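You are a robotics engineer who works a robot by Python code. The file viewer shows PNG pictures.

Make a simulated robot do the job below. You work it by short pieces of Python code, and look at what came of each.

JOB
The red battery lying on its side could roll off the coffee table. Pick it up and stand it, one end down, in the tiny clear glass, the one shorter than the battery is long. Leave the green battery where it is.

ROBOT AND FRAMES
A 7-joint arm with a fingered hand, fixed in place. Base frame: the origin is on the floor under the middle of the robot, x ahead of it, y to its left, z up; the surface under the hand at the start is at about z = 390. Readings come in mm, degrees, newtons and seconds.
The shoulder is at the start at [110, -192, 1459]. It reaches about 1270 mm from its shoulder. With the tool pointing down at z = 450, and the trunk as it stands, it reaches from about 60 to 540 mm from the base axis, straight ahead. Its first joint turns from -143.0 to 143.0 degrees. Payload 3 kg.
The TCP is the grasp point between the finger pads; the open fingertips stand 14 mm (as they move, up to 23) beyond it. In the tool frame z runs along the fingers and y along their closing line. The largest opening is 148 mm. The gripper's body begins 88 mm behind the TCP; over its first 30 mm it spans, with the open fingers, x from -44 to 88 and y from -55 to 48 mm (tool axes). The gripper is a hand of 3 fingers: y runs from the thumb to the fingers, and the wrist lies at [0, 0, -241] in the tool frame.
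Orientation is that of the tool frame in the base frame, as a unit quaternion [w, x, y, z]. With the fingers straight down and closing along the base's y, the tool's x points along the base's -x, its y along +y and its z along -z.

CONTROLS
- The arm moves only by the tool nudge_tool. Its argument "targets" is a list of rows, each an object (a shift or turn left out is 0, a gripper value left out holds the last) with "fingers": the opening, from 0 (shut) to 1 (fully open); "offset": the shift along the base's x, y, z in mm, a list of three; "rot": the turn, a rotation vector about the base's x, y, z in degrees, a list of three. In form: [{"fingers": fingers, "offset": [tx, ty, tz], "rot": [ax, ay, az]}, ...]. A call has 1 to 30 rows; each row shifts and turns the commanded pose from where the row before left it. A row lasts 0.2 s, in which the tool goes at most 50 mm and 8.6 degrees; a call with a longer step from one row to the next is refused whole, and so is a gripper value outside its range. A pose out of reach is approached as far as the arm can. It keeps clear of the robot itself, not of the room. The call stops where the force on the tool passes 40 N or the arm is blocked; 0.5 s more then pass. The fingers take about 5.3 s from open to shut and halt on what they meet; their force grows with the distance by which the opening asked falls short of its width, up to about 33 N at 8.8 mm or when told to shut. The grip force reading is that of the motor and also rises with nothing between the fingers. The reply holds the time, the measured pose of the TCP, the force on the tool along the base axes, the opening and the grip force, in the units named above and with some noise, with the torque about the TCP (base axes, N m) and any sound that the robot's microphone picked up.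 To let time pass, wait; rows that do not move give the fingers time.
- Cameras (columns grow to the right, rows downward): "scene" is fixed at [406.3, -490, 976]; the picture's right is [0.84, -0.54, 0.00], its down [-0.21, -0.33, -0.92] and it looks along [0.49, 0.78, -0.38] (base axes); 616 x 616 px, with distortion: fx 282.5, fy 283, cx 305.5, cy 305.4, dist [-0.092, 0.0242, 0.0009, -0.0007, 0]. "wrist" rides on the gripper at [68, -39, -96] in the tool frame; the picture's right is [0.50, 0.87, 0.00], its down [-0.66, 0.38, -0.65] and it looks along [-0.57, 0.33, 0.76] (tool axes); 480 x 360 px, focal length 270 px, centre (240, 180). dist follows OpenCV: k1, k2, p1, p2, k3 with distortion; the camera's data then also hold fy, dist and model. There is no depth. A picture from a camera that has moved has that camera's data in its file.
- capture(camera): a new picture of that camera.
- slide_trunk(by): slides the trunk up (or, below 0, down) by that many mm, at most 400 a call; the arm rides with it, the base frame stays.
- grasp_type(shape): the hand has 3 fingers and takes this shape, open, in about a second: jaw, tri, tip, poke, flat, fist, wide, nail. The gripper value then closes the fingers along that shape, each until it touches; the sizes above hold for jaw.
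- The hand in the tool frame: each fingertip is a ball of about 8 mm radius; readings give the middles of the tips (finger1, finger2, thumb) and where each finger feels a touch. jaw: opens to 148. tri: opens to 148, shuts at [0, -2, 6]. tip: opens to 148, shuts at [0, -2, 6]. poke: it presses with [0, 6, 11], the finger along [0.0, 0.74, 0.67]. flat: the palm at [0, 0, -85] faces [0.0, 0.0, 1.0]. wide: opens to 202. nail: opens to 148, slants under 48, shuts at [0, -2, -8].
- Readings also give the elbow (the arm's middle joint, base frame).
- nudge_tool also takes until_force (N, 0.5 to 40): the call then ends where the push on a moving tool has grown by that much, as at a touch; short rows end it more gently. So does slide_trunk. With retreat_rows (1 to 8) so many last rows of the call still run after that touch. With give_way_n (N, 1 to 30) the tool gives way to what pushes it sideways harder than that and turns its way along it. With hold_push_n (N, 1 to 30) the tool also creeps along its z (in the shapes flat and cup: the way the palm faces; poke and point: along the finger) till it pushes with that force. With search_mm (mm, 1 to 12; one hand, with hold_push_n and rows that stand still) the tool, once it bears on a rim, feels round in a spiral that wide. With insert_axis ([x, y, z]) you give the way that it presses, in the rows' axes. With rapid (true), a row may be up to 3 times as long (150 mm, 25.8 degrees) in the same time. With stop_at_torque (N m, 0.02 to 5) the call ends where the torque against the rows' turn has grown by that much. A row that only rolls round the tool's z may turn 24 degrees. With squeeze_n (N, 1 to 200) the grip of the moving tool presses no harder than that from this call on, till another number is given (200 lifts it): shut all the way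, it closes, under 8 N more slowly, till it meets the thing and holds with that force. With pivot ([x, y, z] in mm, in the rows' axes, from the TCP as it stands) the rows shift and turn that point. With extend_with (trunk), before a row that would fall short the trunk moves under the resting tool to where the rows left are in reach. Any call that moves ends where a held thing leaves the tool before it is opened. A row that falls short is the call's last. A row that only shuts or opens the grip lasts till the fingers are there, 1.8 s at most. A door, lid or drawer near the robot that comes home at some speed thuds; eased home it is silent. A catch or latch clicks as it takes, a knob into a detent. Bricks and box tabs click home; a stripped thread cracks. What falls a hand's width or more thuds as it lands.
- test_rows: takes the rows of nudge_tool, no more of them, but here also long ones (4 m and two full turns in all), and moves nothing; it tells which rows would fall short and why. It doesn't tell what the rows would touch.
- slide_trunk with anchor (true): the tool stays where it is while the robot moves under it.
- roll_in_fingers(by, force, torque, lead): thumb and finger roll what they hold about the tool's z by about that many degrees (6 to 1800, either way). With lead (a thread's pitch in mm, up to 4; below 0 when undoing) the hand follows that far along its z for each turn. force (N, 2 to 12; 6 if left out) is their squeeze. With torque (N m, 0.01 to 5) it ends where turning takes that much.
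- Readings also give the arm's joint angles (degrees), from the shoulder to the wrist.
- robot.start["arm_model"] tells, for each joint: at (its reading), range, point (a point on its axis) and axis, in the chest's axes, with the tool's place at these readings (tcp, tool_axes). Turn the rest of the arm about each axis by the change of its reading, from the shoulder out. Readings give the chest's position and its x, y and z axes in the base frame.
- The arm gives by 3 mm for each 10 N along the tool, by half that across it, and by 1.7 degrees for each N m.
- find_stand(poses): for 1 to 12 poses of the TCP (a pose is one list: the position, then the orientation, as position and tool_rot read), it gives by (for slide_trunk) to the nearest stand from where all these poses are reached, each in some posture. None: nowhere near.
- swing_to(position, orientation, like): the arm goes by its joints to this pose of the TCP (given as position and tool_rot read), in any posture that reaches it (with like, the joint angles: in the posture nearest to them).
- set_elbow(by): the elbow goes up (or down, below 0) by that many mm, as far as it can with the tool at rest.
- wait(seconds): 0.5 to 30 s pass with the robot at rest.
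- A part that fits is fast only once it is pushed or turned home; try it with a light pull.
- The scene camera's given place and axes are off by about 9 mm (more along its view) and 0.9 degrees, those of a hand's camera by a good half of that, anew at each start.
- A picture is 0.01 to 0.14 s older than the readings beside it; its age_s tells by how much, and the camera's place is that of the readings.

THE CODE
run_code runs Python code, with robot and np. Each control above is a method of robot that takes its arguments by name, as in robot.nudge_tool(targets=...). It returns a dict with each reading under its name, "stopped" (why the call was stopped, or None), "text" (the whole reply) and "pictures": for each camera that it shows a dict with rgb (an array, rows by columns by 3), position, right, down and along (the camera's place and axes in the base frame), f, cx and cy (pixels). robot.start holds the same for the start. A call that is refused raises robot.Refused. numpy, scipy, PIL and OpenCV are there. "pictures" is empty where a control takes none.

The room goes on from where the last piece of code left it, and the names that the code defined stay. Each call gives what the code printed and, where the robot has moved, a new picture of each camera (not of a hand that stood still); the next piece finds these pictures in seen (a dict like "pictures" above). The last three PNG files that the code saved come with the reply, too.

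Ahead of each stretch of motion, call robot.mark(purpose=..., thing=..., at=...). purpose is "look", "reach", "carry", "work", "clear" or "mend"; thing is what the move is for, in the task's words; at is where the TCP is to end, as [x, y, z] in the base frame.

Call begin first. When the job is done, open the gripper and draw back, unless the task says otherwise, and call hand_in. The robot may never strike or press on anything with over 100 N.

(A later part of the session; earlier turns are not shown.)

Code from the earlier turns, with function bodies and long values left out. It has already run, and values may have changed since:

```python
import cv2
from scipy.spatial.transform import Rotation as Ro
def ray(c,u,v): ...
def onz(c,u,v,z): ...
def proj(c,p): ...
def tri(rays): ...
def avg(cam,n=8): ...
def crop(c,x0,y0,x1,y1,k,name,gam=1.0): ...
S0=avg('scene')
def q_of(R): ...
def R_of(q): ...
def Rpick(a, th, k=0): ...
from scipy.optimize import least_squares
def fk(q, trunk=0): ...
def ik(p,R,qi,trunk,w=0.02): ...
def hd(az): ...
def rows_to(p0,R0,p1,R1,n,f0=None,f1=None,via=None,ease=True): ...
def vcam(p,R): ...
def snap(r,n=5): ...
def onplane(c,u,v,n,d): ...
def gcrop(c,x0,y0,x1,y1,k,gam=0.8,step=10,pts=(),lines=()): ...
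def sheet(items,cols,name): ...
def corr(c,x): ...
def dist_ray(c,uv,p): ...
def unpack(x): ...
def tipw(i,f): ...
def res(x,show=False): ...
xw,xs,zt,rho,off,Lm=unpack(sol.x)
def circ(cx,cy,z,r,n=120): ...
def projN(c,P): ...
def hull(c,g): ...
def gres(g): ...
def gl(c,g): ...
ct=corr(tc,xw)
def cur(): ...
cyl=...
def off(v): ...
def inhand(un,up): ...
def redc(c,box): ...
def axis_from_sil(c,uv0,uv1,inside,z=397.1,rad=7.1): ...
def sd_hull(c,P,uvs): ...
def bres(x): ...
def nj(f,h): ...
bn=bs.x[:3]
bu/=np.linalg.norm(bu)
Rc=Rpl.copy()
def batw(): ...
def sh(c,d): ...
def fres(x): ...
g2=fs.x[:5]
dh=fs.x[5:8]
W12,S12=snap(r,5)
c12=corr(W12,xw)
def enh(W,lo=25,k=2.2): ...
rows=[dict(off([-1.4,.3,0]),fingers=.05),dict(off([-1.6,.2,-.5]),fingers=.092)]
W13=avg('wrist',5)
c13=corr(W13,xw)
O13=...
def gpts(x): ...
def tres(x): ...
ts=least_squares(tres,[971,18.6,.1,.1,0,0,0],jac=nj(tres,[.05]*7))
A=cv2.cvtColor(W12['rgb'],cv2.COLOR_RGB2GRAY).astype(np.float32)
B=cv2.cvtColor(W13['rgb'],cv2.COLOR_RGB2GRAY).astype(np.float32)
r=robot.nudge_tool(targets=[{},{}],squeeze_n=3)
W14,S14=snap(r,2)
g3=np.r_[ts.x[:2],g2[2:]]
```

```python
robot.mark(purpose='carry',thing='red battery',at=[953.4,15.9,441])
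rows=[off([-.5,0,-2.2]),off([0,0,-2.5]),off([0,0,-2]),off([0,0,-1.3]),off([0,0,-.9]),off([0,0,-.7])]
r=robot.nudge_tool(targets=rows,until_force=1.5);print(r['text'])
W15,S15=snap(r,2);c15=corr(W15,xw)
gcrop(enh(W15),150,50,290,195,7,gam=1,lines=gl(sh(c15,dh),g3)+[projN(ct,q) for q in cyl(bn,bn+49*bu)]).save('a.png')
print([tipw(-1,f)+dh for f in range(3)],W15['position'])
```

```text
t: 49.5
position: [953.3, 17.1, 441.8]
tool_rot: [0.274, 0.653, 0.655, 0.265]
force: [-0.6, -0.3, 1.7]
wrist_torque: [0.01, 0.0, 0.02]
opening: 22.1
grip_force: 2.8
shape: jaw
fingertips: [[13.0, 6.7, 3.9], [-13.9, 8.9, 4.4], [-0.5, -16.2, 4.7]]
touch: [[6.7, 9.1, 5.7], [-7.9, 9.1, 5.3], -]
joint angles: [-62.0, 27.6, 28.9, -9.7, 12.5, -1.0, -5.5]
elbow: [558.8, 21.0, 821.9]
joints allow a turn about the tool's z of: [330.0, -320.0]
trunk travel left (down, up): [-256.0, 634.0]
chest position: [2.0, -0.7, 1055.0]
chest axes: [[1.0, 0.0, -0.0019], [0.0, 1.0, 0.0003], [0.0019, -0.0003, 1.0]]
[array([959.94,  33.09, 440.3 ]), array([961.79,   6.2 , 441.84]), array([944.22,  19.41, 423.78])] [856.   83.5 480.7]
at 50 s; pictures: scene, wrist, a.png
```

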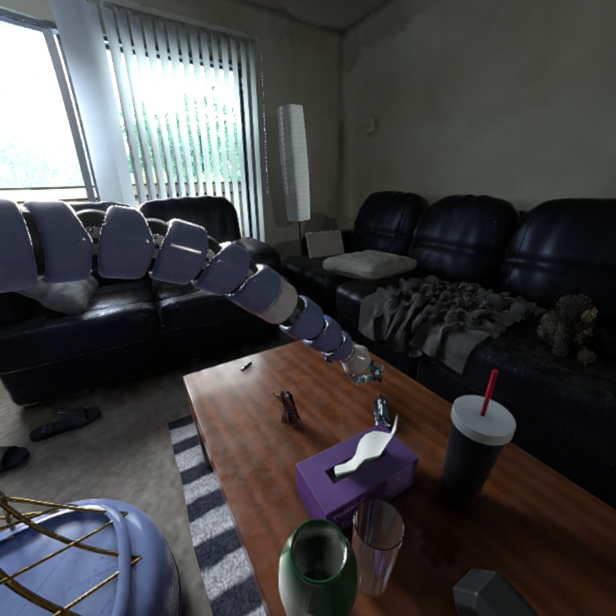

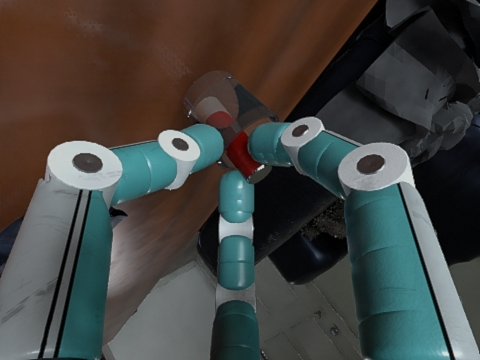

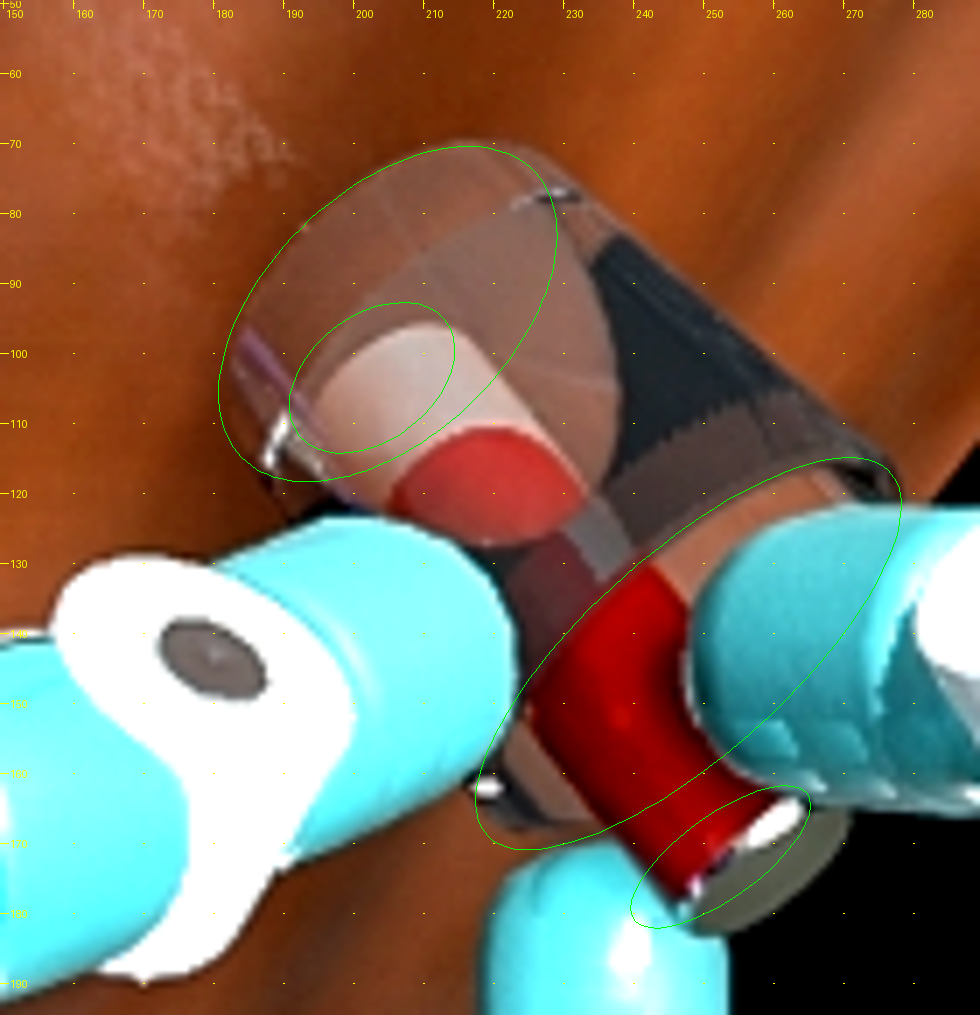

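```python
p,R=cur()
pe=p+[-85,0,115]
ret=rows_to(p,Rc,pe,Rc,14,.24,.76,via=p+[-25,0,55])
print(robot.test_rows(targets=ret)['text'])
robot.mark(purpose='clear',thing='red battery',at=[float(v) for v in pe])
r=robot.nudge_tool(targets=[{'fingers':.24}]+ret,squeeze_n=200);print(r['text'])
W16,S16=snap(r,4);c16=corr(W16,xw)
u,v=proj(sh(c16,dh),[g3[0],g3[1],412]).astype(int);x0=max(u-55,0);y0=max(v-50,0)
gcrop(enh(W16,15,1.7),x0,y0,x0+110,y0+100,9,gam=1).save('a.png')
sheet([(S0,355,355,400,400,14),(S16,355,355,400,400,14)],2,'b.png')
```

```text
would fall short: row 8, 9, 10, 11, 12, 13, 14 (row 8: joint 2, 3, 4 at its end (1 is at the shoulder); short by 7.0 mm and 0.0 degrees; another posture of the arm reaches the last pose; with extend_with the robot looks for a place from which the rows are in reach)
fingertips at the last pose, as now bent (base frame): [[875.0, 30.0, 558.0], [876.0, 2.0, 559.0], [859.0, 15.0, 542.0]]
t: 54.9
position: [915.1, 14.7, 502.8]
tool_rot: [0.275, 0.652, 0.655, 0.265]
force: [-0.3, 0.6, 0.1]
wrist_torque: [0.0, -0.03, 0.02]
opening: 78.9
grip_force: 0.0
shape: jaw
fingertips: [[41.2, 24.2, 5.7], [-41.4, 24.1, 6.2], [-0.2, -48.8, 6.4]]
joint angles: [-60.1, 36.3, 36.3, -16.6, 20.6, 5.3, -41.3]
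elbow: [563.3, -19.6, 921.3]
out of reach, approached as far as the arm can: row 9 (row 9: joint 2, 3, 4 at its end (1 is at the shoulder); short by 8.0 mm and 0.0 degrees)
joints allow a turn about the tool's z of: [210.0, -130.0]
trunk travel left (down, up): [-256.0, 634.0]
chest position: [2.4, -0.6, 1053.6]
chest axes: [[1.0, 0.0, -0.0019], [0.0, 1.0, 0.0004], [0.0019, -0.0004, 1.0]]
at 55 s; pictures: scene, wrist, a.png, b.png
```

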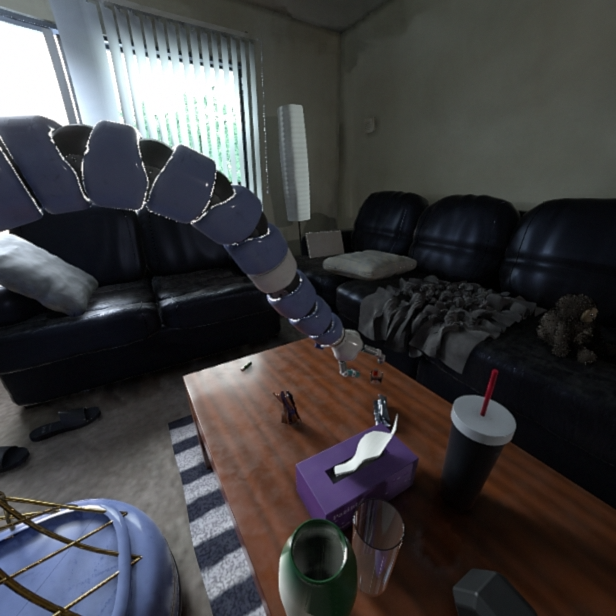

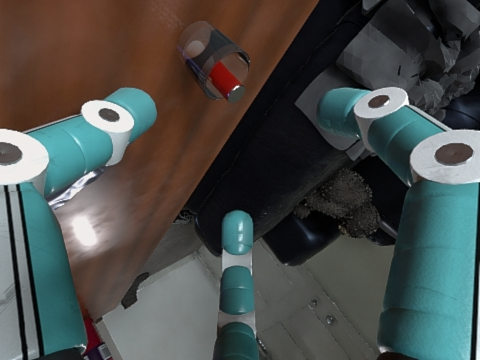

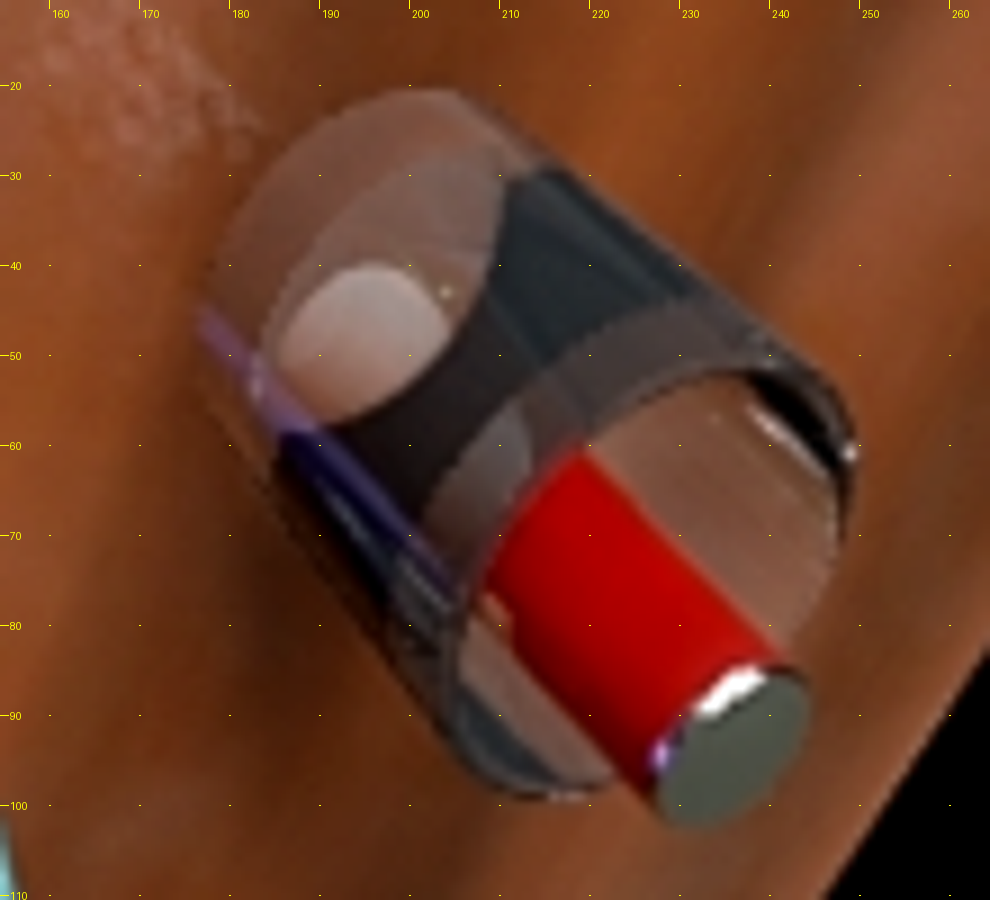

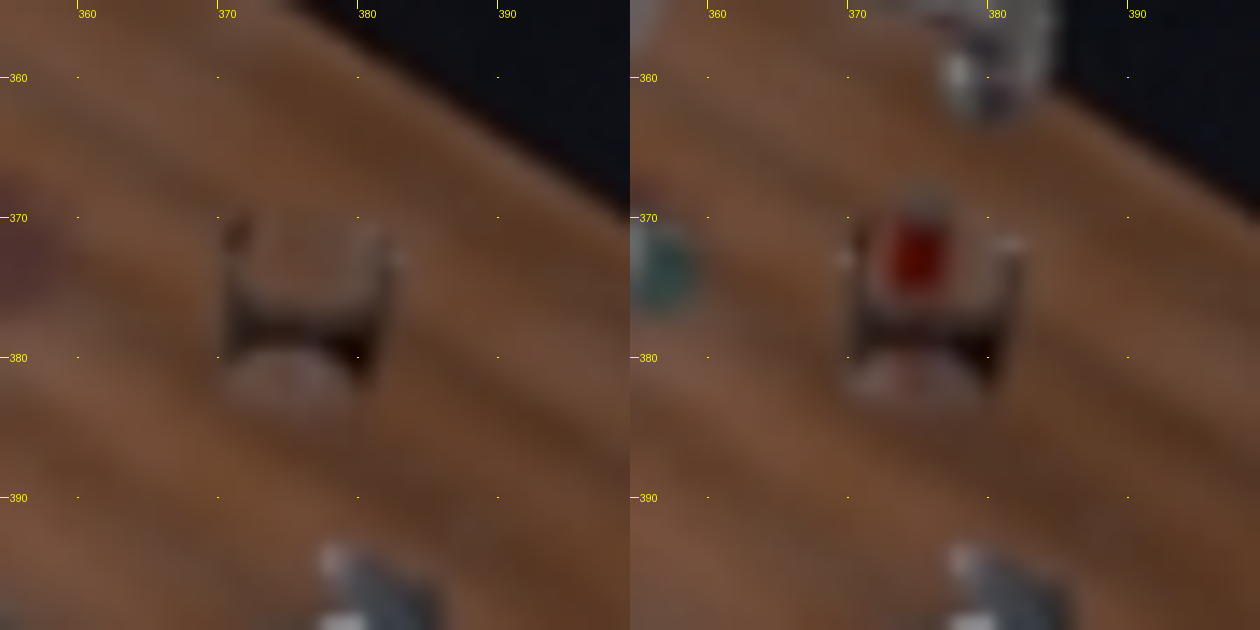

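```python
robot.mark(purpose='clear',thing='red battery',at=[915,15,623])
r=robot.slide_trunk(by=120);print(r['text'])
W17,S17=snap(r,5)
sheet([(S0,220,340,530,616,2,0.7,50),(S17,220,340,530,616,2,0.7,50)],2,'a.png')
sheet([(S16,355,355,400,400,14),(S17,355,355,400,400,14)],2,'b.png')
```

```text
t: 56.9
position: [915.1, 16.0, 622.9]
tool_rot: [0.275, 0.652, 0.655, 0.265]
force: [-0.2, 0.3, -0.1]
wrist_torque: [-0.01, -0.01, 0.0]
opening: 78.9
grip_force: 0.0
shape: jaw
fingertips: [[41.2, 24.2, 5.7], [-41.4, 24.1, 6.2], [-0.2, -48.8, 6.4]]
joint angles: [-59.8, 36.4, 36.2, -16.7, 20.2, 5.4, -41.0]
elbow: [565.9, -18.7, 1041.0]
trunk travel left (down, up): [-376.0, 514.0]
chest position: [3.0, -0.8, 1173.3]
chest axes: [[1.0, 0.0, -0.002], [0.0, 1.0, 0.0004], [0.002, -0.0004, 1.0]]
at 57 s; pictures: scene, wrist, a.png, b.png
```

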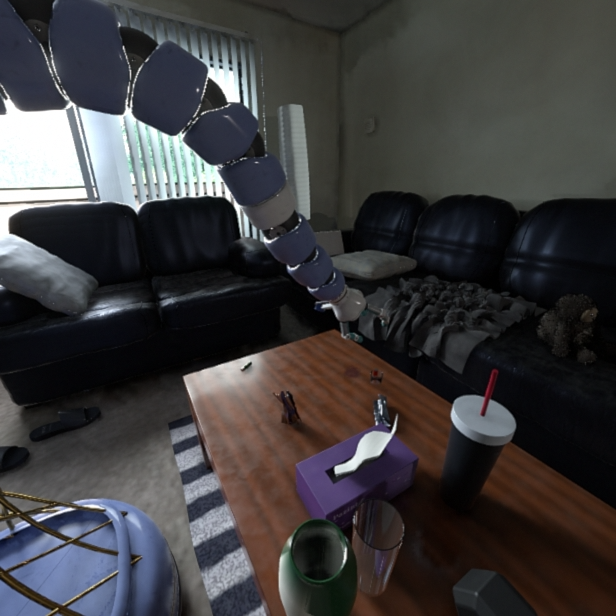

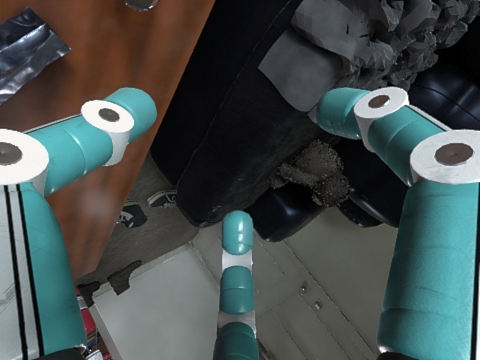

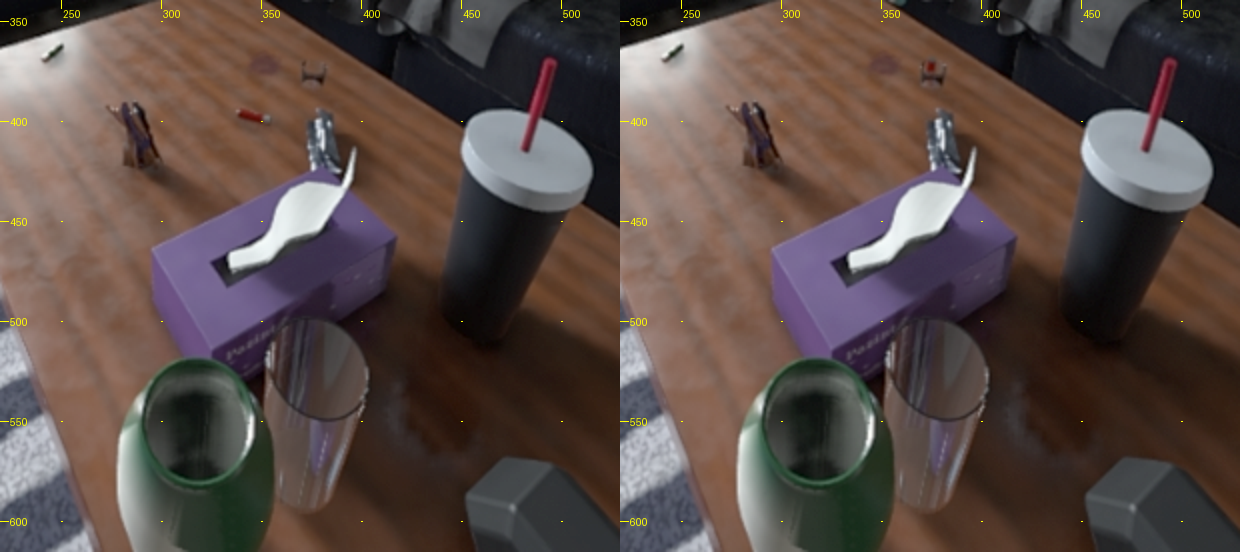

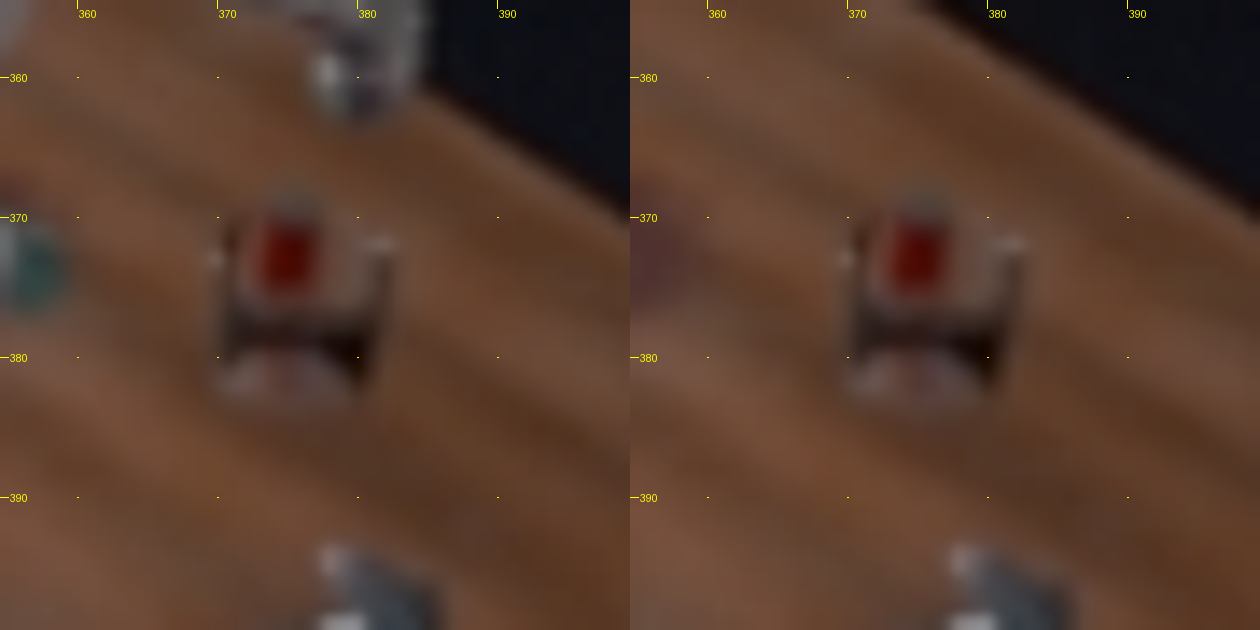

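Request:
hand_in()

```text
Handed in.
```

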